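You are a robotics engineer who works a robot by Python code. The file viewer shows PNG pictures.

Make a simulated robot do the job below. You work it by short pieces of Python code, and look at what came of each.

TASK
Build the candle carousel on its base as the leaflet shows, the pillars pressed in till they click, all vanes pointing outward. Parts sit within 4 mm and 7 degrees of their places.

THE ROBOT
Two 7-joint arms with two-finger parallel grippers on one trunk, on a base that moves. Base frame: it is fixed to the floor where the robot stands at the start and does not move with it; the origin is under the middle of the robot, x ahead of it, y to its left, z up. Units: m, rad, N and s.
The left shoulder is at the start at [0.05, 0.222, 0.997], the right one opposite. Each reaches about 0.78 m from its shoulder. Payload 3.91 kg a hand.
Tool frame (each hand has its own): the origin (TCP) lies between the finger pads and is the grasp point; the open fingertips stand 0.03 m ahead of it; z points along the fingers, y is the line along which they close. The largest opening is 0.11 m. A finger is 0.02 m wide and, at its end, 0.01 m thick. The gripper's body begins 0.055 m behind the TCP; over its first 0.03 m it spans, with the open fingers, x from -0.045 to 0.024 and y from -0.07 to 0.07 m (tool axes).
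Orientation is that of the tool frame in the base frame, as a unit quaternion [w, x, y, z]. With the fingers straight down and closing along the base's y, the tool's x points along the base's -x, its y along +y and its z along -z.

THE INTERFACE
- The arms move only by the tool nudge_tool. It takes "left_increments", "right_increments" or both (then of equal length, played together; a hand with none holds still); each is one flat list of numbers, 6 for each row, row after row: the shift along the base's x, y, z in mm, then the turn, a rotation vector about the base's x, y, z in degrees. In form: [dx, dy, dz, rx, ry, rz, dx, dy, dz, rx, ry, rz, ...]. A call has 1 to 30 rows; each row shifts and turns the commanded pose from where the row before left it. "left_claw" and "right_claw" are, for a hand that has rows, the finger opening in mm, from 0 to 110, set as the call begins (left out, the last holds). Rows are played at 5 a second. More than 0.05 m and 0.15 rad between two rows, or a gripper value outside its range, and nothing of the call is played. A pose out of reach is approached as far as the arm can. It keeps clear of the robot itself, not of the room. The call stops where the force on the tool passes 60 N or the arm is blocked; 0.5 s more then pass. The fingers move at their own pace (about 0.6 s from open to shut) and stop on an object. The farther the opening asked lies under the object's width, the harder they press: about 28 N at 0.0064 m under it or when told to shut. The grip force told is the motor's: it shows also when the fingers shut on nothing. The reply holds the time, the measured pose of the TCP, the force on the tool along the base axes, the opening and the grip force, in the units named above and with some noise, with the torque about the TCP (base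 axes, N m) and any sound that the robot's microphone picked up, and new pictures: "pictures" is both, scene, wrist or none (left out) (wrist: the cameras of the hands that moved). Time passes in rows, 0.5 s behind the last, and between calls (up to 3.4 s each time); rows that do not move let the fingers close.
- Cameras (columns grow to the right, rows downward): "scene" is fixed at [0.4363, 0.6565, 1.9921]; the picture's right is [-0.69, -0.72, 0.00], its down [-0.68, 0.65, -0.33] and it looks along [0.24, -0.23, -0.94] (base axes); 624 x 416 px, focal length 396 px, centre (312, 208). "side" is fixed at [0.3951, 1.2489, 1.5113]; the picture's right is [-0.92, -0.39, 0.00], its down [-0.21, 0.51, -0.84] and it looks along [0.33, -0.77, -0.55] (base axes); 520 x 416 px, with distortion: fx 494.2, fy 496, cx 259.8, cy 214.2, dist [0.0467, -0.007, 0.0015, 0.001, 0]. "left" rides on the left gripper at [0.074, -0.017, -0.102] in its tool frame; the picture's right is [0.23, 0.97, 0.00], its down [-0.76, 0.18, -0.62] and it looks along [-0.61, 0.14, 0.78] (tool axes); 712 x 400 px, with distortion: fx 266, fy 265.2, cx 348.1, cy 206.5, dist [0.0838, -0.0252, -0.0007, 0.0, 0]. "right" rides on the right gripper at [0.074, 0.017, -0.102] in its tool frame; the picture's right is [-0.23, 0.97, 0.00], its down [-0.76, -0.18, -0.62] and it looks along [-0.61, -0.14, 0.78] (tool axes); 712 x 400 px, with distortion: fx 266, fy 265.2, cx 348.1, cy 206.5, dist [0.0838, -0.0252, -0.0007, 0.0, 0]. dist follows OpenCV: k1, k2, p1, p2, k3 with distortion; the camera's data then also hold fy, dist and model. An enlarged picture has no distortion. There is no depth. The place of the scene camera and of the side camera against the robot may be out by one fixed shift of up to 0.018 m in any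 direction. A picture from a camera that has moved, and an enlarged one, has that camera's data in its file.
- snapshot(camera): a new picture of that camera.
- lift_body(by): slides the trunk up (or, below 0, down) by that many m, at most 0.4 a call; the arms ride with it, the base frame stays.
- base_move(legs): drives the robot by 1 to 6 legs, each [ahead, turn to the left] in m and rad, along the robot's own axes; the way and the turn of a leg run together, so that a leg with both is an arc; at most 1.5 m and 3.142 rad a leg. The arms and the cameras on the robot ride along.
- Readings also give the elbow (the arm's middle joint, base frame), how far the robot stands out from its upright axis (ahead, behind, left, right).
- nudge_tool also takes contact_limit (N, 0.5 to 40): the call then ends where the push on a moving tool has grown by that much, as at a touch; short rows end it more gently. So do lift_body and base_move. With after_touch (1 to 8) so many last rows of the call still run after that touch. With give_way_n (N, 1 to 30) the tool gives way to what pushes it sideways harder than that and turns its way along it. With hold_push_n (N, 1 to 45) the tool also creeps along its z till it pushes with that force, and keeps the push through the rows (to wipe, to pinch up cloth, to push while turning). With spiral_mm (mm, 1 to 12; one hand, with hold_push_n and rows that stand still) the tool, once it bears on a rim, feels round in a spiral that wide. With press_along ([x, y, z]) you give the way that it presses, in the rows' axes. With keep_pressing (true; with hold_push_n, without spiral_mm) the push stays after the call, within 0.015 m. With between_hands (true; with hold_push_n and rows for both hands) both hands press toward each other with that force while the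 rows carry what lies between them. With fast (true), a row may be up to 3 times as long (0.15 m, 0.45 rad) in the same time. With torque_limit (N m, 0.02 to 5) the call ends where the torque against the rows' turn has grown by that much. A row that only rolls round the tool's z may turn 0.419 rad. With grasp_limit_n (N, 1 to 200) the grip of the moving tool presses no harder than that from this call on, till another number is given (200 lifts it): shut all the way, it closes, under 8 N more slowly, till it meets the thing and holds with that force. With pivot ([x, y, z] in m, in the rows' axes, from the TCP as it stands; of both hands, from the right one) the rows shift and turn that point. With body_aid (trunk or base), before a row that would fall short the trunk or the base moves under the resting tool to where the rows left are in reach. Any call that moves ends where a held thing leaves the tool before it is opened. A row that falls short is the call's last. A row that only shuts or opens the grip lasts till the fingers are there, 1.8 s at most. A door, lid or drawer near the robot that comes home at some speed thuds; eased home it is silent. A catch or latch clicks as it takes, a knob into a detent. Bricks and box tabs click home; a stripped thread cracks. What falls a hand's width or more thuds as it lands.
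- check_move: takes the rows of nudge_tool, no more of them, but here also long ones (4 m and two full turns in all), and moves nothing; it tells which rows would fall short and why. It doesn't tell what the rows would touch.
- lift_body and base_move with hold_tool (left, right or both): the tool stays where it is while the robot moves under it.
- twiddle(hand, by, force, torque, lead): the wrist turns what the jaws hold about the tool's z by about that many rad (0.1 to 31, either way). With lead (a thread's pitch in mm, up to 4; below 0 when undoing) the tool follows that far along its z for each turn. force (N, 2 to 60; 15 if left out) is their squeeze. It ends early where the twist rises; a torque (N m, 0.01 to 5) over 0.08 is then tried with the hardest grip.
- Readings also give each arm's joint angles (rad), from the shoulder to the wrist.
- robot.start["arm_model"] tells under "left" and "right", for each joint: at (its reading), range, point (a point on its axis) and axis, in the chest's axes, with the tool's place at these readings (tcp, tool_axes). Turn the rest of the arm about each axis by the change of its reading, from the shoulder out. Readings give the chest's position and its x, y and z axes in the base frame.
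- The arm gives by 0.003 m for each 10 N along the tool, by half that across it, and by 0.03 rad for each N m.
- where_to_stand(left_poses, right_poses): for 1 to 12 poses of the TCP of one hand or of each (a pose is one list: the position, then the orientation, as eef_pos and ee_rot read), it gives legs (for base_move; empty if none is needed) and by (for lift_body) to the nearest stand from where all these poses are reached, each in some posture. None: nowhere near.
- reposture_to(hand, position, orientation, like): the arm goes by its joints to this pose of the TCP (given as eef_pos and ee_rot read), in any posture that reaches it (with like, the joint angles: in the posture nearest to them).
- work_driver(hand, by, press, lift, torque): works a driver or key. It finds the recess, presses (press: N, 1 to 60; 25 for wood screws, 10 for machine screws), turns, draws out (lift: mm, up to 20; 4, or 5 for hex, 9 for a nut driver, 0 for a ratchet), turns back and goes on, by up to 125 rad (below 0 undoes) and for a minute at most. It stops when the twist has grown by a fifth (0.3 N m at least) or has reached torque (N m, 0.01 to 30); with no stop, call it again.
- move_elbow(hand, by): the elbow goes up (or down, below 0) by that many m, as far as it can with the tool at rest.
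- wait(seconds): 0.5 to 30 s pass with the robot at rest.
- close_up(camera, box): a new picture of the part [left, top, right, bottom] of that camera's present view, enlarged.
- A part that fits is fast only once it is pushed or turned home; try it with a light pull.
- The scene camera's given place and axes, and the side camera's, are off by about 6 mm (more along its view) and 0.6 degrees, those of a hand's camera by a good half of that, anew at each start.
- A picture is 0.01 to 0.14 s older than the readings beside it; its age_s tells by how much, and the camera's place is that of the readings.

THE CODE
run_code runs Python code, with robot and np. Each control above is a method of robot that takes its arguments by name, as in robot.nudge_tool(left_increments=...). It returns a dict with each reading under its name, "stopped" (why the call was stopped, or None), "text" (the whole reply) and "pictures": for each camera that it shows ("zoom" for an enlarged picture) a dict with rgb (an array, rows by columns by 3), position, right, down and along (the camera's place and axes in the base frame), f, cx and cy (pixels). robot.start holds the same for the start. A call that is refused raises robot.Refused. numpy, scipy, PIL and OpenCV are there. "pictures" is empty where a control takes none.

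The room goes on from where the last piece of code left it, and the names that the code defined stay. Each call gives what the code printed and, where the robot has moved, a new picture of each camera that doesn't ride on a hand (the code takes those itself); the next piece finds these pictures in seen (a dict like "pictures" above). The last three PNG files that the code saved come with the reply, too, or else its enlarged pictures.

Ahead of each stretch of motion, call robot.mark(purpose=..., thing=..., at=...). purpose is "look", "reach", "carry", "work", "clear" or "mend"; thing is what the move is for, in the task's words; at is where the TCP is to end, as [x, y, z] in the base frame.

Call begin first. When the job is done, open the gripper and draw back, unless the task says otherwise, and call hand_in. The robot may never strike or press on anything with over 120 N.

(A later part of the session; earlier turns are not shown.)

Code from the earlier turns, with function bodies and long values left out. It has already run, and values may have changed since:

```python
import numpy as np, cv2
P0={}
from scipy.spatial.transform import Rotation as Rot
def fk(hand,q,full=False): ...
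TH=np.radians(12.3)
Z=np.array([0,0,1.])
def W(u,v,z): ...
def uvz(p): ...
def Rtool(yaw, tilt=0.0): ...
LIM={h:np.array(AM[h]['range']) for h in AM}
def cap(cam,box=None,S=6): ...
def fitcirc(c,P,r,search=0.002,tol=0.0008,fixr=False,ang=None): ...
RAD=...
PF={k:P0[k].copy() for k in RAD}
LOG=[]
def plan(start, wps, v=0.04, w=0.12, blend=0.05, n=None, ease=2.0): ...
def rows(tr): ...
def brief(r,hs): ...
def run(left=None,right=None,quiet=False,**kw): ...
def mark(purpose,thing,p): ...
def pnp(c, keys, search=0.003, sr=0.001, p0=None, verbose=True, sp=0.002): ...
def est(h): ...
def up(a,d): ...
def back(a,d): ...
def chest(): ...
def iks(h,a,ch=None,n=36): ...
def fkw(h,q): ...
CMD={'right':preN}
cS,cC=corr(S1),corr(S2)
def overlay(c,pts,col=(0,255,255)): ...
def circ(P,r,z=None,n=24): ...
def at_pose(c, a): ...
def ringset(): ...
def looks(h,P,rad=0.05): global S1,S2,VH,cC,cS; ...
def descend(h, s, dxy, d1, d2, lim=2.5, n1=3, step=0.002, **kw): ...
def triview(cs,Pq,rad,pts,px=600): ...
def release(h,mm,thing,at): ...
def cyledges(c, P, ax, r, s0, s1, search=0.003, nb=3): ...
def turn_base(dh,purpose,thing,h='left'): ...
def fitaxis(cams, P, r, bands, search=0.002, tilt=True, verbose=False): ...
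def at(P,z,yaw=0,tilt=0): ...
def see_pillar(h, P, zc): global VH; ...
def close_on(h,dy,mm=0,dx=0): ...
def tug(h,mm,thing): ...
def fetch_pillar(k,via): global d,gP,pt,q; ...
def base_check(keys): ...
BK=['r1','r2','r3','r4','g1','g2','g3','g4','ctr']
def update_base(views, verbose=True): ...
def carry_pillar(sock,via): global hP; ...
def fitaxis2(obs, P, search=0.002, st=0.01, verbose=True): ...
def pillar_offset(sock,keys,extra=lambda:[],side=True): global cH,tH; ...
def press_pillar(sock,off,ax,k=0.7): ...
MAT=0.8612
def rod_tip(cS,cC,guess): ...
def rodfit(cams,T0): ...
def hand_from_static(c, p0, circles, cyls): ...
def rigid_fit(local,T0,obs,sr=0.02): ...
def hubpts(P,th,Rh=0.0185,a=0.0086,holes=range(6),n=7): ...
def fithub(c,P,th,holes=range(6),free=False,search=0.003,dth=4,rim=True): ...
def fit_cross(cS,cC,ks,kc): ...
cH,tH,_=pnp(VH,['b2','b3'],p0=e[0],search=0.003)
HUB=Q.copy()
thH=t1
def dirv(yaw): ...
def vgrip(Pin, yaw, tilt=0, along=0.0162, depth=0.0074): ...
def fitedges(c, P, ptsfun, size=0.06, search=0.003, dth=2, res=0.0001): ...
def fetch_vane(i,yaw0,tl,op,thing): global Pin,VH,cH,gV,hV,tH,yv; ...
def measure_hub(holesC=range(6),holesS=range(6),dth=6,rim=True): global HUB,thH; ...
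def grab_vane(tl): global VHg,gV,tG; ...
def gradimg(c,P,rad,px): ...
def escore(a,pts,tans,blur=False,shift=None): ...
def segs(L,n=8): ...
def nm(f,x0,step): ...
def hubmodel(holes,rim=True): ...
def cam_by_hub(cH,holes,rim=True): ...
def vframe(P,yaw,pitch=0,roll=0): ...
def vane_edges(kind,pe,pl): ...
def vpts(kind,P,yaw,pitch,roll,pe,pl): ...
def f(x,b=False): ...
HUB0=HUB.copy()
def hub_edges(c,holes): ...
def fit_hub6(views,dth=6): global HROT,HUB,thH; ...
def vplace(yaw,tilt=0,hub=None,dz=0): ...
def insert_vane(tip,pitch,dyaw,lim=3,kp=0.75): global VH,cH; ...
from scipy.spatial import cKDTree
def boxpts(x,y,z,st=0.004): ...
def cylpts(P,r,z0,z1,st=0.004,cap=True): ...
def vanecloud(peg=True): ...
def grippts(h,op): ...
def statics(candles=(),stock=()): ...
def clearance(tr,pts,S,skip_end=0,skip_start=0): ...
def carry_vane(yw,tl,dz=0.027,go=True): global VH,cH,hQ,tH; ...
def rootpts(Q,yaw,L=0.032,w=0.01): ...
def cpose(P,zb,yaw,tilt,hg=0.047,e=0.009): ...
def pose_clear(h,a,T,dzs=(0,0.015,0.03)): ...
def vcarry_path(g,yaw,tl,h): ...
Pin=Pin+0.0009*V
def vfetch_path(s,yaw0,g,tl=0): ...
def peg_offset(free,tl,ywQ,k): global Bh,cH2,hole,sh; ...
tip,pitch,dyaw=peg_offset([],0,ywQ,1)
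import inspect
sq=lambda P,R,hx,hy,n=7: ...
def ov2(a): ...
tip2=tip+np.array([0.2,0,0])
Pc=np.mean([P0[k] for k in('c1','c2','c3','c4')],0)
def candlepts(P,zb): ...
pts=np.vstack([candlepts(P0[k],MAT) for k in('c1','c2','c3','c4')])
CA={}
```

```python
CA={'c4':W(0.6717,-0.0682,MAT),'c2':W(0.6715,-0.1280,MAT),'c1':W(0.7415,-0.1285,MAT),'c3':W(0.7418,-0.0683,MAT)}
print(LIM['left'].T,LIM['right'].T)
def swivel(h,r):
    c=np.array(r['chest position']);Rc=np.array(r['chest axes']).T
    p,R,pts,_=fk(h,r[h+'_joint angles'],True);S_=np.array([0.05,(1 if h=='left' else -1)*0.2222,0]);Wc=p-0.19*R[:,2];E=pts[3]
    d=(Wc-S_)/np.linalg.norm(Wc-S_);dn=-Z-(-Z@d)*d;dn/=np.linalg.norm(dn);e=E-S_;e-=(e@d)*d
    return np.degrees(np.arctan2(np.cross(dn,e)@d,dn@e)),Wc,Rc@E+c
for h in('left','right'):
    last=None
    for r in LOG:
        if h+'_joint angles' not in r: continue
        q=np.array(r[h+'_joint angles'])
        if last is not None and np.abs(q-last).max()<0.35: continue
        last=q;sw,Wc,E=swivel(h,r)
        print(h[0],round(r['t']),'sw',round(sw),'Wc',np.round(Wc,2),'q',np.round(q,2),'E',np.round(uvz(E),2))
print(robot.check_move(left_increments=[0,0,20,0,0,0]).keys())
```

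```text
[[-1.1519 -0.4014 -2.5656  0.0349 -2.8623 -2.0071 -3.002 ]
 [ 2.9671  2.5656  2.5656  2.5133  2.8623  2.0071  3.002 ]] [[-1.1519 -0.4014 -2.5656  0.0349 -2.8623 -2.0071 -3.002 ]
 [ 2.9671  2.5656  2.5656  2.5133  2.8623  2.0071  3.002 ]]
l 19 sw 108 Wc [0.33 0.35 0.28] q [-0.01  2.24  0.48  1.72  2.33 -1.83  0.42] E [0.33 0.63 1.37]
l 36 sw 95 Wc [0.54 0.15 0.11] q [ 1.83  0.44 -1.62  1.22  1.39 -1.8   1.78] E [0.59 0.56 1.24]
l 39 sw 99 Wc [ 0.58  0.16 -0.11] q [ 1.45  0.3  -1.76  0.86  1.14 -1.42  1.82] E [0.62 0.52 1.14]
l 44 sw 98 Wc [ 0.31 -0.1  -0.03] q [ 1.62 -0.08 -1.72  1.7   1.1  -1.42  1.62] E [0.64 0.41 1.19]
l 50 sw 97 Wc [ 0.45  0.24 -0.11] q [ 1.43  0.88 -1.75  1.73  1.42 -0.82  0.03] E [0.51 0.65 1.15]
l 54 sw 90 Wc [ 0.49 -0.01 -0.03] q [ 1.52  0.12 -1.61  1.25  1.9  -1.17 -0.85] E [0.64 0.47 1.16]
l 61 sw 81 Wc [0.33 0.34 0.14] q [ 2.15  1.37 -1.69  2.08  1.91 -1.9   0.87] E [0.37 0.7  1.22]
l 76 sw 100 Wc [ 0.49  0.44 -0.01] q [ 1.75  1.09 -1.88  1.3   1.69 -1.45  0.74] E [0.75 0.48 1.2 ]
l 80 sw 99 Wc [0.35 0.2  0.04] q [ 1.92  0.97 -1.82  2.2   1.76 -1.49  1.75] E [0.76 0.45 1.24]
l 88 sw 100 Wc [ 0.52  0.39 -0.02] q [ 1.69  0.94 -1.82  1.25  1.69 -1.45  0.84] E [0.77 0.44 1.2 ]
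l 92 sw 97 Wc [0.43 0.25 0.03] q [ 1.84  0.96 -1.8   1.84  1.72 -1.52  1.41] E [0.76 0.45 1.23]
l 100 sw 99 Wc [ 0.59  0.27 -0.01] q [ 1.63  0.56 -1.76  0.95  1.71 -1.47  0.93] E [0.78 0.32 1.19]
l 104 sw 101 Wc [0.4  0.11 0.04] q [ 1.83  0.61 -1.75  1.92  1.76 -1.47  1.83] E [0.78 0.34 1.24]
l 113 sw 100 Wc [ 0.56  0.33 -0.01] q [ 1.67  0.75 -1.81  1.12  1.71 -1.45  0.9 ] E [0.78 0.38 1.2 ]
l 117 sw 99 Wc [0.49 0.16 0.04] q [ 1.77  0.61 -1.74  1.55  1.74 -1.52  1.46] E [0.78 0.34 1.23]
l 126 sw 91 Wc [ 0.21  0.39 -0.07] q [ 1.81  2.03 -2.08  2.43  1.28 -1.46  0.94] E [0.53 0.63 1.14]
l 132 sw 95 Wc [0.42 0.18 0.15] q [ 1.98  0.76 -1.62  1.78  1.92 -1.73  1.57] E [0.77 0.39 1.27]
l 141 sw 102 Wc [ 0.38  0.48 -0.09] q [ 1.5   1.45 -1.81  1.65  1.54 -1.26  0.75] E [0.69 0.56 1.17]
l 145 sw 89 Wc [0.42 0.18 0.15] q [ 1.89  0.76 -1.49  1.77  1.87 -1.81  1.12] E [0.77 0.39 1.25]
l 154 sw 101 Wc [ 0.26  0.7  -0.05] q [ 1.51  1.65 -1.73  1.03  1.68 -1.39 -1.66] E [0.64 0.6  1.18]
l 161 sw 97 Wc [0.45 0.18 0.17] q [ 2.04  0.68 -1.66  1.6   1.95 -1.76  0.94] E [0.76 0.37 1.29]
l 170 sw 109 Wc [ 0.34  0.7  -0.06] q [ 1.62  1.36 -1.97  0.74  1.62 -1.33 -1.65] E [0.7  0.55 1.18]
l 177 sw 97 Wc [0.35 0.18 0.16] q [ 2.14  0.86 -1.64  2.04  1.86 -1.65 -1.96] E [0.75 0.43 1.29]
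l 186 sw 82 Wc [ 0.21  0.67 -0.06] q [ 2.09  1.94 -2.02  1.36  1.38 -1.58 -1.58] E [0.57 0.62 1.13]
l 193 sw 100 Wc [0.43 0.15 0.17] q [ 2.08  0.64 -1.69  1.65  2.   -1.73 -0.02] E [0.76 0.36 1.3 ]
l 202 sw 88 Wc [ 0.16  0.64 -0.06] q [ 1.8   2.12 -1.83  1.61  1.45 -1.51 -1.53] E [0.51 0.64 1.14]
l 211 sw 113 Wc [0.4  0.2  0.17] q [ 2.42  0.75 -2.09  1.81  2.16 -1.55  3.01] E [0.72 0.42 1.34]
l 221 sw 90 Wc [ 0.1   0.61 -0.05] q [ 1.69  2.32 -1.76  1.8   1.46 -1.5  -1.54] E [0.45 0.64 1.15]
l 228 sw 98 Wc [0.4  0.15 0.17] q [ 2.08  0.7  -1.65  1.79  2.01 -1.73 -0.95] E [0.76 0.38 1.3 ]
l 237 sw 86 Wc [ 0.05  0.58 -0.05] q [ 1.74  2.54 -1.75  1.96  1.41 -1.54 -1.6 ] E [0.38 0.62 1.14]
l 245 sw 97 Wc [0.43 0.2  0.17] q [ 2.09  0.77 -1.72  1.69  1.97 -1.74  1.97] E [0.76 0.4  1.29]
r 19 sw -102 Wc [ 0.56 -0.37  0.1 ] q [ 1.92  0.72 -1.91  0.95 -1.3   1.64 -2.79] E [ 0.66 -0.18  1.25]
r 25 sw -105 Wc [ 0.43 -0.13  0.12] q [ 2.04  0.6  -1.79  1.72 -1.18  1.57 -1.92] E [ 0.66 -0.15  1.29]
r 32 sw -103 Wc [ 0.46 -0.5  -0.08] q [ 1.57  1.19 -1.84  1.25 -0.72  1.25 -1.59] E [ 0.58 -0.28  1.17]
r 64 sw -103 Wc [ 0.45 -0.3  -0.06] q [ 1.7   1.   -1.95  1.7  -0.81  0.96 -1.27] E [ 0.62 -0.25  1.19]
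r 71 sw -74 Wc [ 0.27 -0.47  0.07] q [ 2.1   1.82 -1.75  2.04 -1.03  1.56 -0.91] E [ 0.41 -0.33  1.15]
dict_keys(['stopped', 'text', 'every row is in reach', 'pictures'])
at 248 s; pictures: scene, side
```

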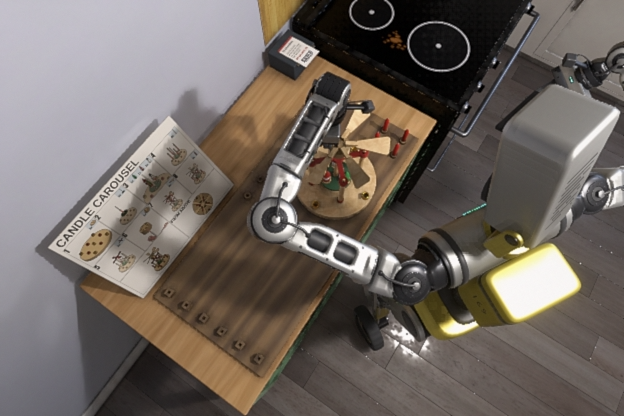

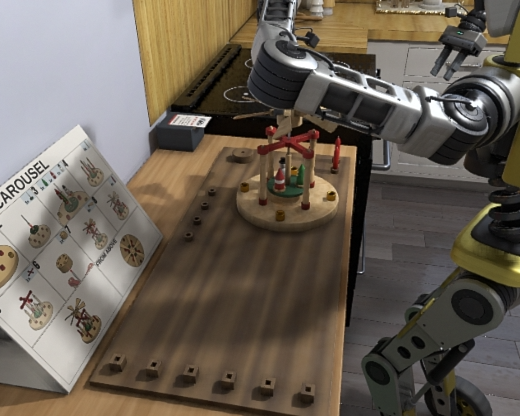

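```python
c_now,Rc_now=chest();print(uvz(c_now),LOG[-1]['text'].split('\n')[-12:])
def stand(dh=0.,ahead=0.,dz=0.):
    # ahead first along the present heading, then turn in place (about the robot's upright axis)
    c=c_now+Rc_now[:,0]*ahead+dz*Z
    return c,Rot.from_euler('z',np.radians(dh)).as_matrix()@Rc_now
def disc(r0,r1,z0,z1,st=0.008):
    o=[]
    for r in np.arange(r0,r1+1e-6,st):
        t=np.linspace(0,2*np.pi,max(6,int(2*np.pi*r/st)),endpoint=False)
        for z in(z0,z1): o.append(np.c_[HUB0[0]+r*np.cos(t),HUB0[1]+r*np.sin(t),np.full(len(t),z)])
    return np.vstack(o)
ST0=statics();print(ST0[:,2].max(),np.linalg.norm((ST0[ST0[:,2]>1.06]-HUB0)[:,:2],axis=1).max(),ST0[(ST0[:,2]>1.06)&(np.linalg.norm((ST0-HUB0)[:,:2],axis=1)>0.05)][:,2].min())
TS=cKDTree(ST0)
def elbow_at(h,a,ch,sw):
    c,Rc=ch;S_=c+Rc@np.array([0.05,(1 if h=='left' else -1)*0.2222,0]);Wc=a[0]-0.19*a[1][:,2];D=np.linalg.norm(Wc-S_)
    a_,b_=np.hypot(.2976,.02),np.hypot(.288,.02)
    if D>a_+b_: return S_,None,Wc,D
    x=(D*D+a_*a_-b_*b_)/(2*D);r=np.sqrt(a_*a_-x*x);d=(Wc-S_)/D;dn=-Z+(Z@d)*d;dn/=np.linalg.norm(dn);s=np.radians(sw)*(1 if h=='left' else -1)
    return S_,S_+x*d+r*(np.cos(s)*dn+np.sin(s)*np.cross(d,dn)),Wc,D
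def armclear(h,a,ch,sw,T=None):
    T=TS if T is None else T
    S_,E,Wc,D=elbow_at(h,a,ch,sw)
    if E is None: return -999,D
    t=np.linspace(0,1,12)[:,None]
    return round(1000*min(T.query(E)[0]-0.07,T.query(E+(Wc-E)*t)[0].min()-0.055,T.query(S_+(E-S_)*t)[0].min()-0.06)),D
def qat(h,a,ch,sw):
    S_,E,Wc,D=elbow_at(h,a,ch,sw)
    if E is None: return None
    L=[(np.linalg.norm(e-E),q,m) for q,e,m in iks(h,a,ch,72)];L=[l for l in L if l[0]<0.05]
    if not L: return None
    d0=min(l[0] for l in L);return [(q,m) for d,q,m in L if d<d0+1e-4]
for name,ch in [('now',stand()),('up',stand(0,0,.06)),('turn15',stand(15,0,.06)),('turn25',stand(25,0,.06)),('back.1',stand(0,-.1,.06)),('back.15',stand(0,-.15,.06)),('back.2',stand(0,-.2,.06))]:
    for k in('c4','c2'):
        out=[]
        for lean in(135,150,165,180):
            a=cpose(CA[k],MAT,lean-180,50);out.append(([armclear('left',a,ch,sw)[0] for sw in(85,100,115)],round(armclear('left',a,ch,100)[1],2)))
        print(name,k,out)
```

```text
[0.3283 0.1775 1.1792] ['right_grip_width: 0.0364', 'right_finger_force: 0.0', 'right_joint angles: [2.065, 1.813, -1.733, 2.039, -1.025, 1.553, -0.918]', 'right_elbow: [0.1222, -0.2461, 1.1533]', "left joints allow a turn about the tool's z of: [5.061, -1.047]", 'trunk travel left (down, up): [-0.422, 0.061]', 'robot x, y, heading: [0.2826, 0.2446, -0.336]', 'stands out: [0.493, 0.293, 0.488, 0.57]', 'chest position: [0.2829, 0.2434, 1.1792]', 'chest axes: [[0.9454, -0.326, 0.0001], [0.326, 0.9454, 0.0], [-0.0001, 0.0, 1.0]]', 'stops so far: 1', "stopped in row 13 (left hand): the force on the tool changed by as much as was asked; the commanded pose now lies on the row's line, as far along as the tool got"]
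1.1143272416403607 0.12799306989212186 1.0903672416403607
now c4 [([-43, -53, -22], np.float64(0.33)), ([-42, -42, -8], np.float64(0.36)), ([-61, -32, 0], np.float64(0.39)), ([-55, -36, 5], np.float64(0.43))]
now c2 [([-41, -39, -22], np.float64(0.39)), ([-66, -34, -6], np.float64(0.41)), ([-51, -33, 3], np.float64(0.45)), ([-30, -16, 13], np.float64(0.49))]
up c4 [([-49, -42, -10], np.float64(0.36)), ([-47, -26, -1], np.float64(0.39)), ([-48, -11, 11], np.float64(0.42)), ([-58, -10, 19], np.float64(0.45))]
up c2 [([-49, -29, -13], np.float64(0.41)), ([-50, -17, 5], np.float64(0.44)), ([-52, -8, 20], np.float64(0.47)), ([-19, 8, 33], np.float64(0.51))]
turn15 c4 [([-23, -32, -17], np.float64(0.4)), ([-25, -27, 5], np.float64(0.42)), ([-29, -14, 24], np.float64(0.45)), ([-34, -13, 26], np.float64(0.49))]
turn15 c2 [([-33, -30, 3], np.float64(0.45)), ([-31, -12, 22], np.float64(0.48)), ([-28, -8, 27], np.float64(0.51)), ([14, 25, 48], np.float64(0.55))]
turn25 c4 [([2, -11, -6], np.float64(0.43)), ([3, -4, 14], np.float64(0.45)), ([3, 7, 32], np.float64(0.48)), ([5, 12, 38], np.float64(0.51))]
turn25 c2 [([-6, -11, 10], np.float64(0.48)), ([2, 7, 31], np.float64(0.5)), ([12, 20, 42], np.float64(0.53)), ([61, 65, 77], np.float64(0.57))]
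back.1 c4 [([3, -11, -5], np.float64(0.43)), ([4, -3, 15], np.float64(0.45)), ([4, 8, 32], np.float64(0.48)), ([6, 13, 38], np.float64(0.51))]
back.1 c2 [([-5, -10, 11], np.float64(0.48)), ([3, 8, 32], np.float64(0.5)), ([14, 21, 43], np.float64(0.53)), ([63, 67, 78], np.float64(0.57))]
back.15 c4 [([28, 17, 18], np.float64(0.47)), ([37, 30, 37], np.float64(0.48)), ([49, 47, 58], np.float64(0.51)), ([63, 64, 76], np.float64(0.55))]
back.15 c2 [([31, 27, 35], np.float64(0.52)), ([53, 52, 62], np.float64(0.53)), ([79, 81, 89], np.float64(0.56)), ([-999, -999, -999], np.float64(0.6))]
back.2 c4 [([51, 44, 43], np.float64(0.51)), ([69, 64, 67], np.float64(0.52)), ([89, 88, 89], np.float64(0.55)), ([121, 121, 122], np.float64(0.58))]
back.2 c2 [([58, 56, 57], np.float64(0.55)), ([90, 90, 91], np.float64(0.57)), ([-999, -999, -999], np.float64(0.6)), ([-999, -999, -999], np.float64(0.64))]
at 248 s; pictures: none, as the robot has not moved
```

```python
def track(h,tr,ch,q0,sw=98,T=None,step=2):
    q=np.array(q0);o=[]
    for a in tr[::step]+[tr[-1]]:
        L=qat(h,a,ch,sw);cl=[armclear(h,a,ch,s_,T)[0] for s_ in(sw-14,sw,sw+14)];D=armclear(h,a,ch,sw,T)[1]
        if not L: o.append((None,cl,D));print('   none',cl,round(D,2));continue
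        q2,m=min(L,key=lambda l:np.abs(l[0]-q).max());j=np.abs(q2-q).max();q=q2
        print('  ',np.round(uvz(a[0]),3),'q',np.round(q,2),'m',round(m,2),'jump',round(j,2),'clr',cl,'D',round(D,2))
    return q
def backh(a,d,dz=0.):  # draw back level, away from the fingers' direction
    z=a[1][:,2]*[1,1,0];return (a[0]-d*z/np.linalg.norm(z)+dz*Z,a[1])
BK_=0.18;chB=stand(0,-BK_,0)
s=up(CMD['left'],0.062);s=(s[0]-BK_*Rc_now[:,0],s[1]);print(uvz(s[0]))
for lean in(140,150):
  for k in('c4','c2'):
    a=cpose(CA[k],MAT,lean-180,50);print(k,lean,[armclear('left',a,chB,sw) for sw in(85,100,115)])
g=cpose(CA['c4'],MAT,-35,50);pre=back(g,0.05)
tr=plan(s,[(W(0.58,0.10,1.13),Rtool(-5,22)),pre],v=0.04,w=0.13)
print(len(tr),clearance(tr,grippts('left',0.034),statics(stock=list(CA.values()))))
q=track('left',tr,chB,LOG[-1]['left_joint angles'])
```

```text
[0.6512 0.2207 1.1939]
c4 140 [(46, np.float64(0.4733015371991087)), (35, np.float64(0.4733015371991087)), (34, np.float64(0.4733015371991087))]
c2 140 [(55, np.float64(0.5246475234403443)), (48, np.float64(0.5246475234403443)), (52, np.float64(0.5246475234403443))]
c4 150 [(53, np.float64(0.4860899889601916)), (43, np.float64(0.4860899889601916)), (46, np.float64(0.4860899889601916))]
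c2 150 [(70, np.float64(0.5387865365616193)), (66, np.float64(0.5387865365616193)), (69, np.float64(0.5387865365616193))]
15 (array([59, 54, 43, 32, 36, 43, 52, 53, 50, 47, 49, 39, 45, 26]), 24.3)
   [0.651 0.221 1.194] q [ 2.2   0.74 -1.76  1.61  2.03 -1.79  1.95] m 0.21 jump 0.14 clr [215, 221, 221] D 0.43
   [0.639 0.2   1.183] q [ 2.13  0.69 -1.68  1.67  1.95 -1.79  1.95] m 0.22 jump 0.08 clr [200, 207, 208] D 0.42
   [0.615 0.159 1.161] q [ 2.01  0.58 -1.56  1.75  1.77 -1.79  1.93] m 0.21 jump 0.17 clr [172, 186, 193] D 0.41
   [0.591 0.118 1.139] q [ 1.96  0.45 -1.57  1.8   1.64 -1.75  1.88] m 0.26 jump 0.14 clr [147, 168, 183] D 0.4
   [0.589 0.075 1.097] q [ 1.82  0.35 -1.55  1.82  1.35 -1.71  1.8 ] m 0.29 jump 0.28 clr [112, 134, 154] D 0.39
   [0.604 0.03  1.04 ] q [ 1.7   0.28 -1.67  1.79  1.05 -1.54  1.73] m 0.47 jump 0.3 clr [75, 90, 108] D 0.4
   [ 0.619 -0.015  0.983] q [ 1.58  0.21 -1.79  1.68  0.74 -1.35  1.68] m 0.61 jump 0.31 clr [55, 57, 69] D 0.42
   [ 0.627 -0.037  0.954] q [ 1.49  0.18 -1.81  1.59  0.57 -1.26  1.64] m 0.58 jump 0.17 clr [56, 50, 55] D 0.44
   [ 0.627 -0.037  0.954] q [ 1.49  0.18 -1.81  1.59  0.57 -1.26  1.64] m 0.58 jump 0.0 clr [56, 50, 55] D 0.44
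at 248 s; pictures: none, as the robot has not moved
```

```python
ZB=0.8855
def cp(u,v,zb,lean,tilt=50): return cpose(W(u,v,0),zb,lean-180 if tilt>0 else lean,tilt)
def heldpts(a,P,zb): return (cylpts(P,.007,zb,zb+.082)-a[0])@a[1]
g=cpose(CA['c4'],MAT,-35,50);hp_=heldpts(g,CA['c4'],MAT)
hv=cpose(PF['g3'],ZB+0.024,125-180,50)
tr=plan(up(g,0.022),[cp(0.655,-0.03,0.915,145),cp(0.63,0.11,0.925,142),cp(0.69,0.235,0.925,132),cp(0.76,0.235,0.92,127),hv],v=0.036,w=0.13)
S_=statics(stock=[CA[k] for k in('c1','c2','c3')])
print(len(tr),clearance(tr,grippts('left',0.014),S_),clearance(tr,hp_,S_))
q=track('left',tr,chB,q)
print('g4')
S_=statics(stock=[CA[k] for k in('c1','c3')],candles=[PF['g3']])
g=cpose(CA['c2'],MAT,-35,50)
e1=cp(0.72,0.385,0.93,100)
tr=plan(up(g,0.022),[cp(0.655,-0.08,0.915,145),cp(0.625,0.11,0.925,142),cp(0.66,0.28,0.93,125),e1],v=0.036,w=0.13)
print(len(tr),clearance(tr,grippts('left',0.014),S_),clearance(tr,hp_,S_))
q=track('left',tr,chB,q,step=3)
e2=(e1[0]+0.17*Rc_now[:,0],e1[1]);print(clearance(plan(e1,[e2]),np.vstack([hp_,grippts('left',0.014)]),S_))
for lean in(50,55,60):
    hv=cpose(PF['g4'],ZB+0.024,lean-180,50);print(lean,clearance([hv,up(hv,-0.024),up(hv,-0.024)],grippts('left',0.034),S_),armclear('left',up(hv,-0.024),stand(0,-0.01),100))
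hv=cpose(PF['g4'],ZB+0.024,50-180,50)
tr=plan(e2,[cp(0.905,0.19,0.925,65),hv],v=0.036,w=0.13)
print(len(tr),clearance(tr,grippts('left',0.014),S_),clearance(tr,hp_,S_))
q=track('left',tr,stand(0,-0.01),q)
```

```text
16 (array([31, 37, 45, 44, 40, 51, 58, 57, 50, 40, 45, 48, 43, 45, 45]), 31.2) (array([43, 50, 66, 56, 45, 40, 37, 28, 33, 40, 40, 40, 37, 23, 11]), 9.6)
   [ 0.659 -0.059  0.944] q [ 1.46  0.13 -1.8   1.4   0.58 -1.15  1.56] m 0.53 jump 0.19 clr [43, 37, 40] D 0.47
   [ 0.648 -0.034  0.964] q [ 1.52  0.21 -1.81  1.57  0.61 -1.21  1.61] m 0.61 jump 0.17 clr [45, 42, 47] D 0.44
   [0.634 0.027 0.979] q [ 1.54  0.4  -1.8   1.87  0.57 -1.3   1.64] m 0.64 jump 0.3 clr [63, 60, 64] D 0.38
   [0.624 0.092 0.983] q [ 1.53  0.61 -1.8   2.14  0.51 -1.34  1.64] m 0.38 jump 0.26 clr [93, 91, 91] D 0.32
   [0.635 0.155 0.985] q [ 1.52  0.89 -1.81  2.3   0.47 -1.22  1.52] m 0.21 jump 0.28 clr [108, 108, 108] D 0.28
   [0.664 0.216 0.985] q [ 1.53  1.2  -1.83  2.34  0.51 -0.94  1.28] m 0.18 jump 0.31 clr [118, 118, 118] D 0.27
   [0.711 0.247 0.983] q [ 1.45  1.34 -1.72  2.19  0.73 -0.69  0.91] m 0.33 jump 0.37 clr [121, 121, 121] D 0.3
   [0.765 0.237 0.973] q [ 1.49  1.25 -1.76  1.93  0.99 -0.53  0.59] m 0.58 jump 0.31 clr [88, 88, 88] D 0.37
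   [0.771 0.232 0.97 ] q [ 1.47  1.23 -1.75  1.89  1.02 -0.51  0.56] m 0.62 jump 0.04 clr [81, 81, 81] D 0.37
g4
19 (array([43, 47, 58, 53, 42, 46, 46, 64, 60, 61, 60, 66, 80, 80, 80, 80, 80, 80]), 42.1) (array([52, 56, 71, 74, 73, 57, 47, 43, 36, 37, 46, 52, 63, 77, 80, 80, 80, 80]), 33.9)
   [ 0.658 -0.119  0.944] q [ 1.44 -0.09 -1.79  1.06  0.66 -1.05  1.46] m 0.31 jump 1.32 clr [56, 53, 59] D 0.53
   [ 0.641 -0.061  0.974] q [ 1.51  0.12 -1.77  1.47  0.63 -1.22  1.56] m 0.53 jump 0.42 clr [46, 45, 55] D 0.46
   [0.624 0.042 0.981] q [ 1.56  0.44 -1.82  1.96  0.56 -1.32  1.66] m 0.56 jump 0.48 clr [73, 71, 73] D 0.36
   [0.619 0.145 0.986] q [ 1.61  0.81 -1.9   2.31  0.47 -1.26  1.63] m 0.2 jump 0.37 clr [116, 116, 116] D 0.27
   [0.64  0.247 0.989] q [ 1.72  1.36 -2.04  2.44  0.52 -0.82  1.19] m 0.07 jump 0.55 clr [157, 157, 157] D 0.24
   [0.681 0.342 0.99 ] q [ 1.36  1.74 -1.64  2.21  1.65 -0.47 -0.27] m 0.31 jump 1.46 clr [219, 219, 219] D 0.3
   [0.717 0.401 0.99 ] q [ 1.7   1.75 -1.91  1.86  2.26 -0.82 -1.1 ] m 0.61 jump 0.83 clr [258, 258, 258] D 0.38
   [0.717 0.401 0.99 ] q [ 1.7   1.75 -1.91  1.86  2.26 -0.82 -1.1 ] m 0.61 jump 0.0 clr [258, 258, 258] D 0.38
(array([80, 80, 80, 80, 80, 80, 80]), 80.0)
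50 (array([25, 19]), 18.7) (51, np.float64(0.5357380181826846))
55 (array([19, 19]), 18.8) (54, np.float64(0.5232920159426797))
60 (array([12, 17]), 12.1) (55, np.float64(0.5104444100544299))
11 (array([80, 80, 80, 79, 65, 55, 47, 39, 37, 30]), 27.8) (array([80, 80, 72, 61, 53, 47, 42, 35, 19,  9]), 8.8)
   [0.862 0.312 0.991] q [ 1.7   1.75 -1.91  1.86  2.26 -0.82 -1.1 ] m 0.61 jump 0.0 clr [167, 167, 167] D 0.38
   [0.872 0.292 0.99 ] q [ 1.13  1.63 -1.38  1.77  2.39 -0.85 -1.25] m 0.47 jump 0.57 clr [155, 155, 155] D 0.4
   [0.89  0.252 0.988] q [ 1.53  1.41 -1.75  1.56  2.45 -1.03 -1.4 ] m 0.41 jump 0.4 clr [140, 140, 140] D 0.44
   [0.906 0.209 0.985] q [ 1.46  1.17 -1.67  1.31  2.48 -1.23 -1.54] m 0.39 jump 0.25 clr [119, 119, 119] D 0.49
   [0.902 0.154 0.976] q [ 1.48  0.94 -1.72  1.12  2.52 -1.34 -1.67] m 0.34 jump 0.23 clr [75, 75, 74] D 0.52
   [0.896 0.123 0.97 ] q [ 1.45  0.82 -1.67  1.01  2.49 -1.41 -1.7 ] m 0.37 jump 0.12 clr [49, 49, 47] D 0.53
   [0.896 0.123 0.97 ] q [ 1.45  0.82 -1.67  1.01  2.49 -1.41 -1.7 ] m 0.37 jump 0.0 clr [49, 49, 47] D 0.53
at 248 s; pictures: none, as the robot has not moved
```

```python
s=CMD['left'];u_=up(s,0.062)
release('left',15,'vane',u_[0])
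r=run(left=plan(s,[u_],v=0.02,ease=1.5));CMD['left']=u_
VH=cap('left',[120,0,590,300],3);e_=est('left');cH=at_pose(VH,e_);looks(None,HUB+0.01*Z,0.06)
triview((cS,cH,cC),HUB+0.005*Z,0.05,None,600)
```

```text
opened 0.0149 None
left cam-tcp [0.8052 0.1272 1.1949] (np.float64(29.96), np.float64(0.65), np.float64(-0.23)) read [0.8053 0.1283 1.1955] F [ 0.8  0.3 -0.4] T [ 0.02 -0.    0.03] w 0.0149 g 0.1 q [2.135, 0.747, -1.669, 1.616, 1.99, -1.836, 1.97] elb [0.7519 0.4012 1.3023]
t 249.9 chest z 1.1792 ["left joints allow a turn about the tool's z of: [4.887, -1.047]", 'stops so far: 1']
at 250 s; pictures: scene, side, t.png
```

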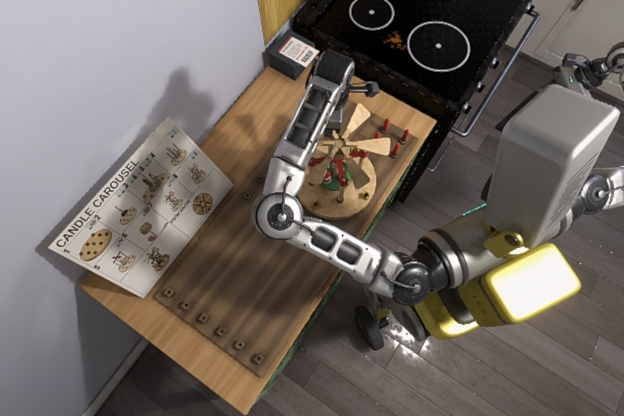

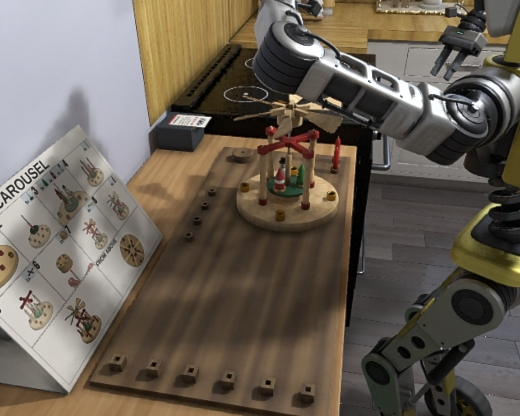

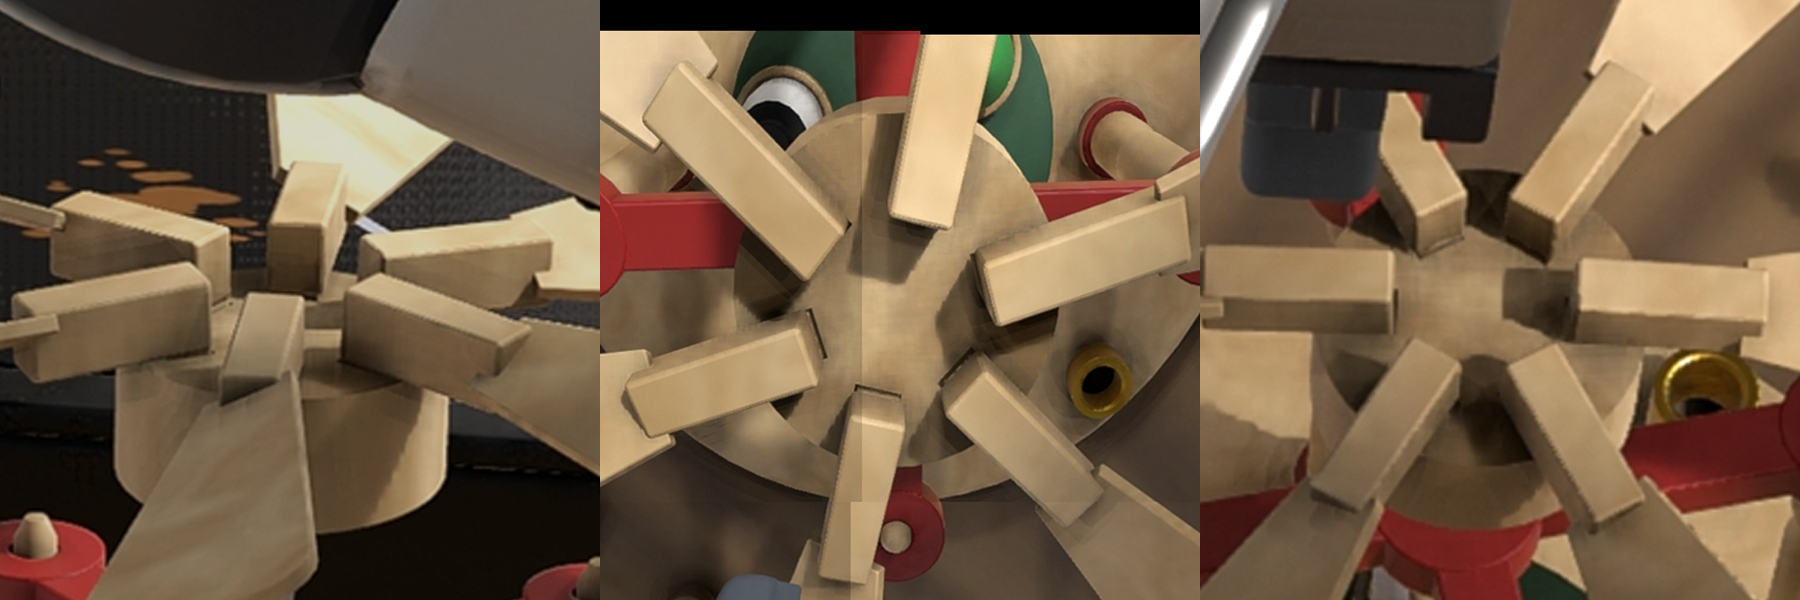

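```python
def drive(d,purpose,thing,h='left'):
    c0,R0_=chest();mark(purpose,thing,CMD[h][0]+d*R0_[:,0])
    r=robot.base_move(legs=[[float(d),0.0]]);brief(r,['left','right']);c1,R1_=chest()
    dR=R1_@R0_.T;an=np.arctan2(dR[1,0],dR[0,0]);Rz=Rot.from_euler('z',an).as_matrix()
    for k in CMD:
        p=c1+Rz@(CMD[k][0]-c0);p[2]=CMD[k][0][2];e=est(k);print(k,'pred-est',uvz(p-e[0])*1000,np.degrees(Rot.from_matrix(Rz@CMD[k][1]@e[1].T).as_rotvec()));CMD[k]=(e[0],Rz@CMD[k][1])
    print('chest',uvz(c1),np.degrees(np.arctan2(R1_[1,0],R1_[0,0])-TH));return r
r=drive(-0.19,'reach','candle')
```

```text
left cam-tcp [0.6463 0.2262 1.195 ] (np.float64(29.84), np.float64(0.73), np.float64(-0.18)) read [0.646  0.226  1.1952] F [-1.5  1.4 -0.1] T [0.   0.02 0.  ] w 0.0149 g 0.0 q [2.135, 0.747, -1.669, 1.616, 1.99, -1.836, 1.97] elb [0.5932 0.4945 1.3024]
right cam-tcp [ 0.2411 -0.1979  1.0909] (np.float64(-140.09), np.float64(-34.92), np.float64(-0.25)) read [ 0.2392 -0.1998  1.0904] F [ 0.6 -0.  -0.2] T [-0.01 -0.01 -0.02] w 0.0364 g 0.1 q [2.065, 1.813, -1.733, 2.039, -1.025, 1.553, -0.918] elb [-0.0957 -0.1712  1.1518]
t 251.7 chest z 1.1796 ['stops so far: 1']
right pred-est [0.0056 0.2292 0.6392] [-0.0915 -0.2455  0.0306]
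left pred-est [-1.5688 -1.6157 -1.1915] [ 0.2815 -0.0276 -0.0294]
chest [0.1674 0.2747 1.1796] -31.332890657757208
at 252 s; pictures: scene, side
```

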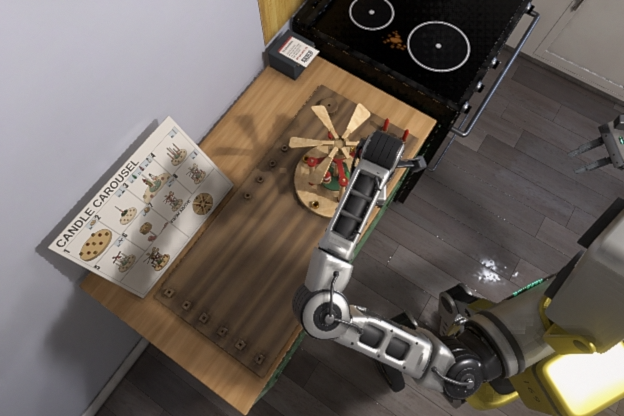

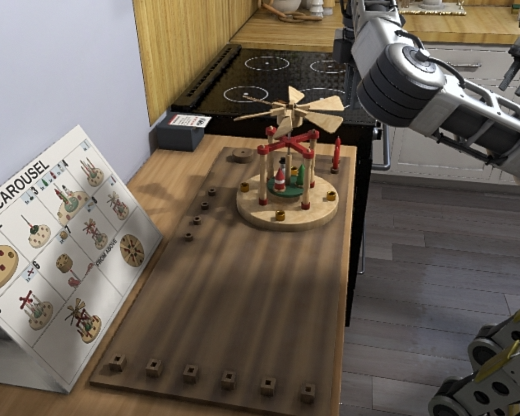

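```python
chB=chest()
looks(None,PF['ctr']+[0,0,0.03],0.14)
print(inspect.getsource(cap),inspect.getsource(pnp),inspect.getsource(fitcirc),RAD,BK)
update_base([(cS,['g1','g2','g3','g4']),(cC,['g1','g2','g3','g4'])])
VH=cap('left',[100,0,600,300],3);cH=at_pose(VH,est('left'))
pts=np.vstack([circ(PF[k],RAD[k]) for k in('g1','g2','g3','g4')])
triview((cS,cH,cC),PF['ctr'],0.14,pts,620)
s=CMD['left'];g=cpose(CA['c4'],MAT,-35,50);pre=back(g,0.045)
tr=plan(s,[(W(0.575,0.10,1.13),Rtool(-5,22)),pre],v=0.04,w=0.13,blend=0.08)
print(len(tr),clearance(tr,grippts('left',0.036),statics(stock=list(CA.values()))))
print(robot.check_move(left_increments=rows(tr+[g]))['text'])
```

```text
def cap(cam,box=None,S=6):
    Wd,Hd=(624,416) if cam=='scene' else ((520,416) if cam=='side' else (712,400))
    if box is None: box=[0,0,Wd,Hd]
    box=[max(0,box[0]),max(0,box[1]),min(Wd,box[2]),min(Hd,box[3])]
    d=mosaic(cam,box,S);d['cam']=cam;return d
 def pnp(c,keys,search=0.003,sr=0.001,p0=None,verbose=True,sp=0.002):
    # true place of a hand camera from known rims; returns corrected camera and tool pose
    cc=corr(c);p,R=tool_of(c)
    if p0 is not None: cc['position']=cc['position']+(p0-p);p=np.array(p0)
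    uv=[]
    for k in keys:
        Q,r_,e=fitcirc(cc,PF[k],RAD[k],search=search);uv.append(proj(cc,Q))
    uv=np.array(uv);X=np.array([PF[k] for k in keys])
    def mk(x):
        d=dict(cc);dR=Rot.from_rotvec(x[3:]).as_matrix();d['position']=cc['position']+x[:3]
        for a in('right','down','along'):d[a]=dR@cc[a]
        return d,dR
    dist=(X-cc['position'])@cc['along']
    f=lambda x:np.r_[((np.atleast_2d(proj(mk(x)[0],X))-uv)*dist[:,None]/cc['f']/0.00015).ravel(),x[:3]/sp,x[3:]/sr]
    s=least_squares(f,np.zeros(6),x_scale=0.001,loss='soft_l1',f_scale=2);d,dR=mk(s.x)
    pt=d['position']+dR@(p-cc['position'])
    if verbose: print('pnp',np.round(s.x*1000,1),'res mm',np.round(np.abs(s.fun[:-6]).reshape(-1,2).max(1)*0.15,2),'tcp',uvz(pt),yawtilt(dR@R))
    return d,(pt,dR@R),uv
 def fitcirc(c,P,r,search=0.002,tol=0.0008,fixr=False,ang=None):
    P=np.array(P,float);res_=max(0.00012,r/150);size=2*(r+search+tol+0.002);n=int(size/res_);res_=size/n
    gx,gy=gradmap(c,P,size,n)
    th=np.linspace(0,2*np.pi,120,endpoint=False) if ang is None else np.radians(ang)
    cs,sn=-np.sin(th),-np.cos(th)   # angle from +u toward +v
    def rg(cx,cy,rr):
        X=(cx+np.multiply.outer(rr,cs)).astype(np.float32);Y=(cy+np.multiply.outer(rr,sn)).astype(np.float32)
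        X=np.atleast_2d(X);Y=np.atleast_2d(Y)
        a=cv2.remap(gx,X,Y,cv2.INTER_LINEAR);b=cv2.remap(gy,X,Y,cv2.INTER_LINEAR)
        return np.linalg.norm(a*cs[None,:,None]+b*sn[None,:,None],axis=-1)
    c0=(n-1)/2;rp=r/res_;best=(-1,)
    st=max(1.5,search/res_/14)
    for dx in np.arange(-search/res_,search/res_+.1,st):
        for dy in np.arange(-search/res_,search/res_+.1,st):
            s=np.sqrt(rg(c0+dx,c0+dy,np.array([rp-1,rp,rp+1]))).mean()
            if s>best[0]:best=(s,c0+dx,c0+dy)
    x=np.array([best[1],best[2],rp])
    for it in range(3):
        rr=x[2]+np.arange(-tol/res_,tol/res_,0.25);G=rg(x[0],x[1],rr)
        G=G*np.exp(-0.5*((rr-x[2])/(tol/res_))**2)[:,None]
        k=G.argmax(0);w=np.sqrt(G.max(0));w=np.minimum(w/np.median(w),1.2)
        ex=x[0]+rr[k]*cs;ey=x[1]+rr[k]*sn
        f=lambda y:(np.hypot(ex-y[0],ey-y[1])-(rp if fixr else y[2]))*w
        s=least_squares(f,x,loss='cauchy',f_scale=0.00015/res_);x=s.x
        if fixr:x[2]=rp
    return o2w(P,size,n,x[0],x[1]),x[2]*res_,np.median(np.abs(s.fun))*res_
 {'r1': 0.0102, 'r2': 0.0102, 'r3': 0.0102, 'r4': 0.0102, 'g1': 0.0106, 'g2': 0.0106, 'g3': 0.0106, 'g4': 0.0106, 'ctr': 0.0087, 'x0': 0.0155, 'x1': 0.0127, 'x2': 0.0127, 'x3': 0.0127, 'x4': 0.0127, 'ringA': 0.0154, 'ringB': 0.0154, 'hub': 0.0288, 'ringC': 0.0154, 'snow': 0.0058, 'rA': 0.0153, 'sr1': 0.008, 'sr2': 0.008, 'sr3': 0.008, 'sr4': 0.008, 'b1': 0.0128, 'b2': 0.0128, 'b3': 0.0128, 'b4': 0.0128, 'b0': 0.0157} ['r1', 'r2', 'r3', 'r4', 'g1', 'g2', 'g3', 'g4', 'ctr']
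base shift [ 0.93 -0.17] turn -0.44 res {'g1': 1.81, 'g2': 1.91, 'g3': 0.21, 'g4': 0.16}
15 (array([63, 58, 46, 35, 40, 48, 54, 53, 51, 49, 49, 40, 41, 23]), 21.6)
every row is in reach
at 252 s; pictures: scene, side, t.png
```

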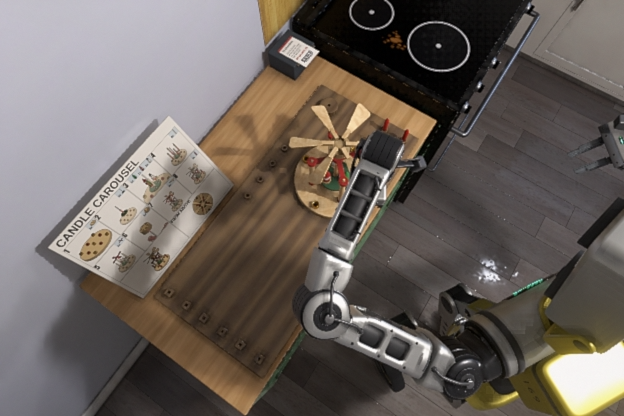

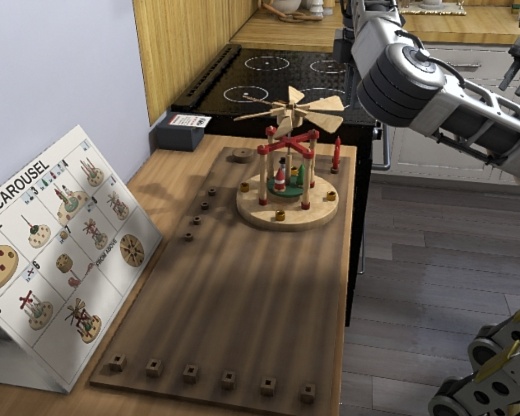

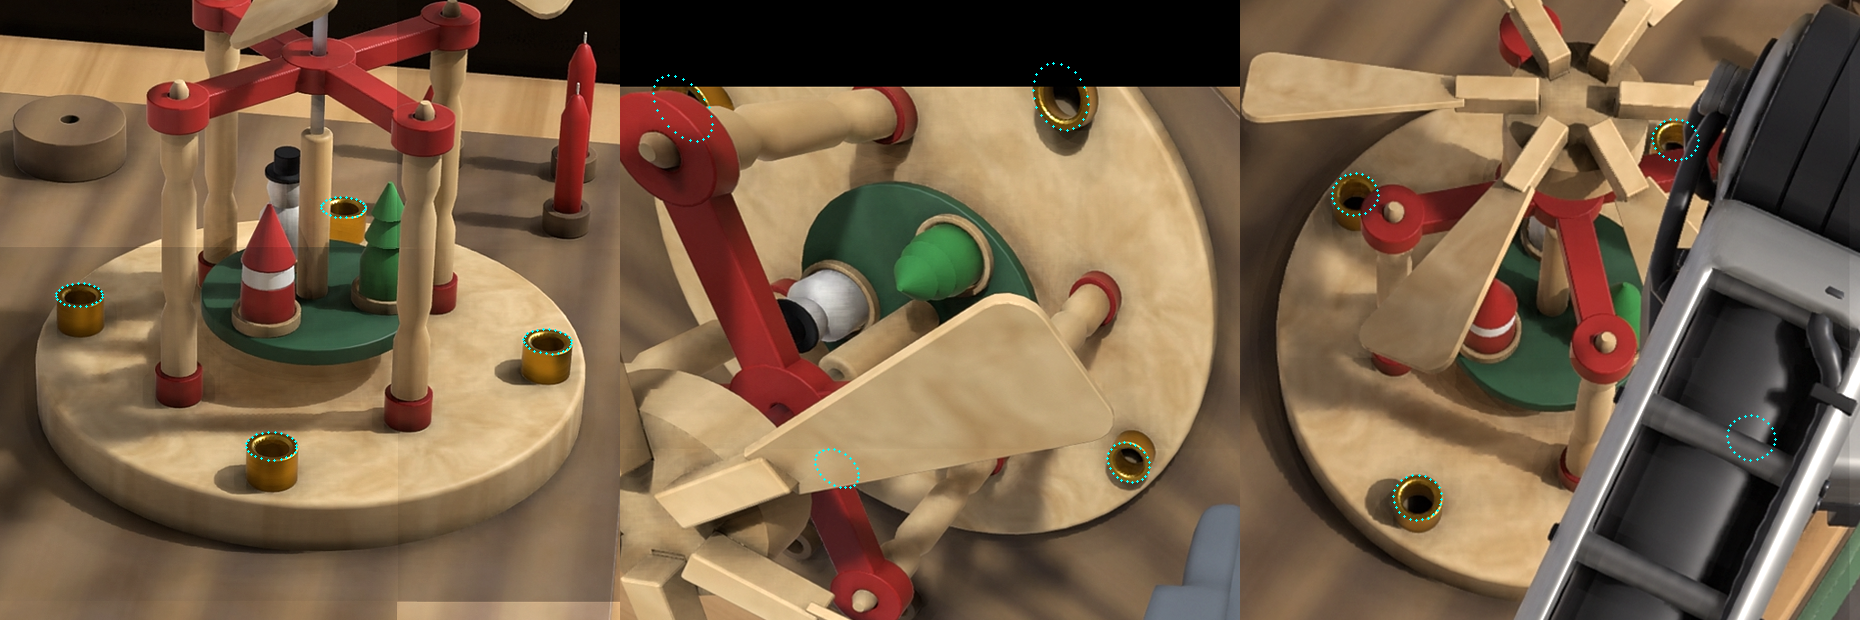

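```python
mark('reach','candle',g[0])
r=run(left=tr,left_claw=36);CMD['left']=pre
def candle_view(h,k,zb=MAT):
    global VH,cH,tH
    VH=cap(h,[170,0,540,400],3);e=est(h);tH=(0.7*e[0]+0.3*CMD[h][0],e[1]);cH=at_pose(VH,tH)
    P=CA[k];looks(None,P+0.04*Z,0.06)
    o=cyledges(cH,P,Z,0.007,0.016,0.058,search=0.004,nb=3)
    for Q,hw,off,D,e_ in o: print('  band z',round(Q[2]-zb,3),'off',round(off*1000,2),'r',round(hw*1000,2),'D',round(D,3))
    pts=np.vstack([circ(P,0.007,zb+0.063),circ(P,0.0115,zb+0.012),circ(P,0.0115,zb),[P+0.082*Z]])
    triview((cH,cS,cC),P+0.04*Z,0.055,pts,620);return o
o=candle_view('left','c4')
```

```text
left cam-tcp [ 0.6297 -0.0395  0.9502] (np.float64(-35.14), np.float64(49.95), np.float64(0.01)) read [ 0.629  -0.0405  0.95  ] F [ 0.   0.1 -0.1] T [-0.03 -0.   -0.03] w 0.0359 g 0.0 q [1.7, 0.075, -2.086, 1.538, 0.735, -1.077, 1.827] elb [0.581  0.2886 1.2064]
t 255.6 chest z 1.1773 ["left joints allow a turn about the tool's z of: [5.236, -2.443]", 'stops so far: 1']
  band z 0.023 off -1.08 r 6.92 D 0.173
  band z 0.037 off -0.98 r 7.02 D 0.173
  band z 0.051 off -0.98 r 7.02 D 0.173
at 256 s; pictures: scene, side, t.png
```

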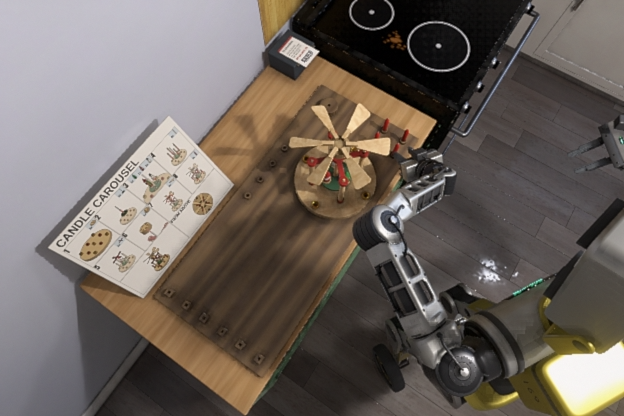

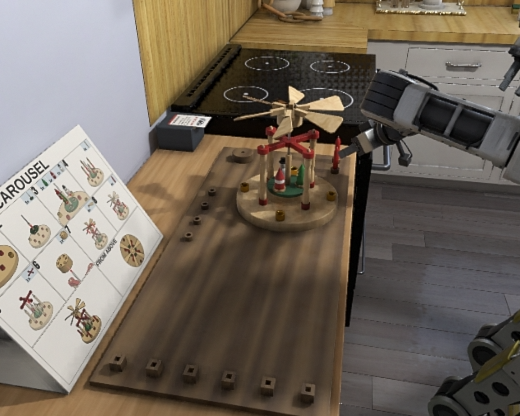

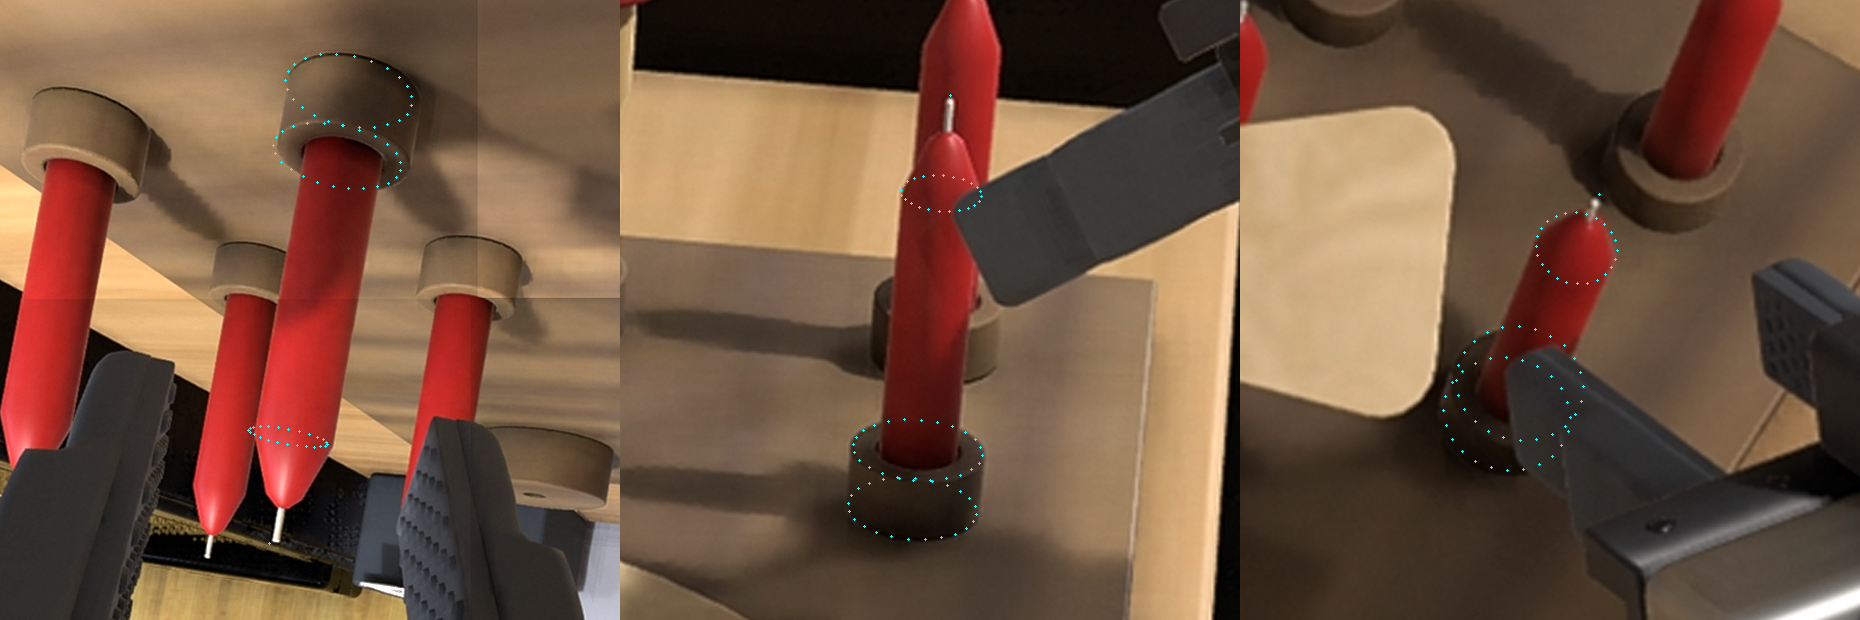

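```python
def grab_candle(h,k,o,yaw,tilt,mm=10):
    global tG,Pin,INH
    Pin=CA[k]+o[1][4]*np.mean([b[2] for b in o[1:]])
    g=cpose(Pin,MAT,yaw,tilt);g=(g[0]+CMD[h][0]-tH[0],g[1])
    mark('reach','candle',g[0])
    r=run(**{h:plan(CMD[h],[g],n=5,ease=1.5)},quiet=True);CMD[h]=g
    assert not r['stopped']
    r=close_on(h,0,mm)
    tG=(tH[0]+g[0]-pre[0],est(h)[1]);INH=tG[1].T@(Pin-tG[0]);print('candle foot in hand',INH*1000)
    return r
r=grab_candle('left','c4',o,-35,50)
VH=cap('left',[170,0,540,400],3);cG=at_pose(VH,tG);looks(None,Pin+0.04*Z,0.06)
for Q,hw,off,D,e_ in cyledges(cG,Pin,Z,0.007,0.015,0.033,search=0.003,nb=2): print('  band z',round(Q[2]-MAT,3),'off',round(off*1000,2),'r',round(hw*1000,2),'D',round(D,3))
pts=np.vstack([circ(Pin,0.007,MAT+0.063),circ(Pin,0.0115,MAT+0.012),circ(Pin,0.0115,MAT),[Pin+0.082*Z]])
triview((cG,cS,cC),Pin+0.04*Z,0.055,pts,620)
```

```text
left cam-tcp [ 0.6595 -0.0576  0.9221] (np.float64(-35.15), np.float64(49.96), np.float64(-0.11)) read [ 0.6594 -0.0572  0.9218] F [-0.2 -0.4  0. ] T [-0.01 -0.03  0.01] w 0.0128 g 13.5 q [1.611, 0.037, -2.098, 1.342, 0.716, -0.972, 1.758] elb [0.5752 0.2777 1.1771]
t 258.1 chest z 1.1773 ["left joints allow a turn about the tool's z of: [5.061, -2.443]", 'stops so far: 1']
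candle foot in hand [35.9668  0.1596 51.237 ]
  band z 0.019 off 0.02 r 6.92 D 0.138
  band z 0.028 off -0.08 r 6.82 D 0.138
at 258 s; pictures: scene, side, t.png
```

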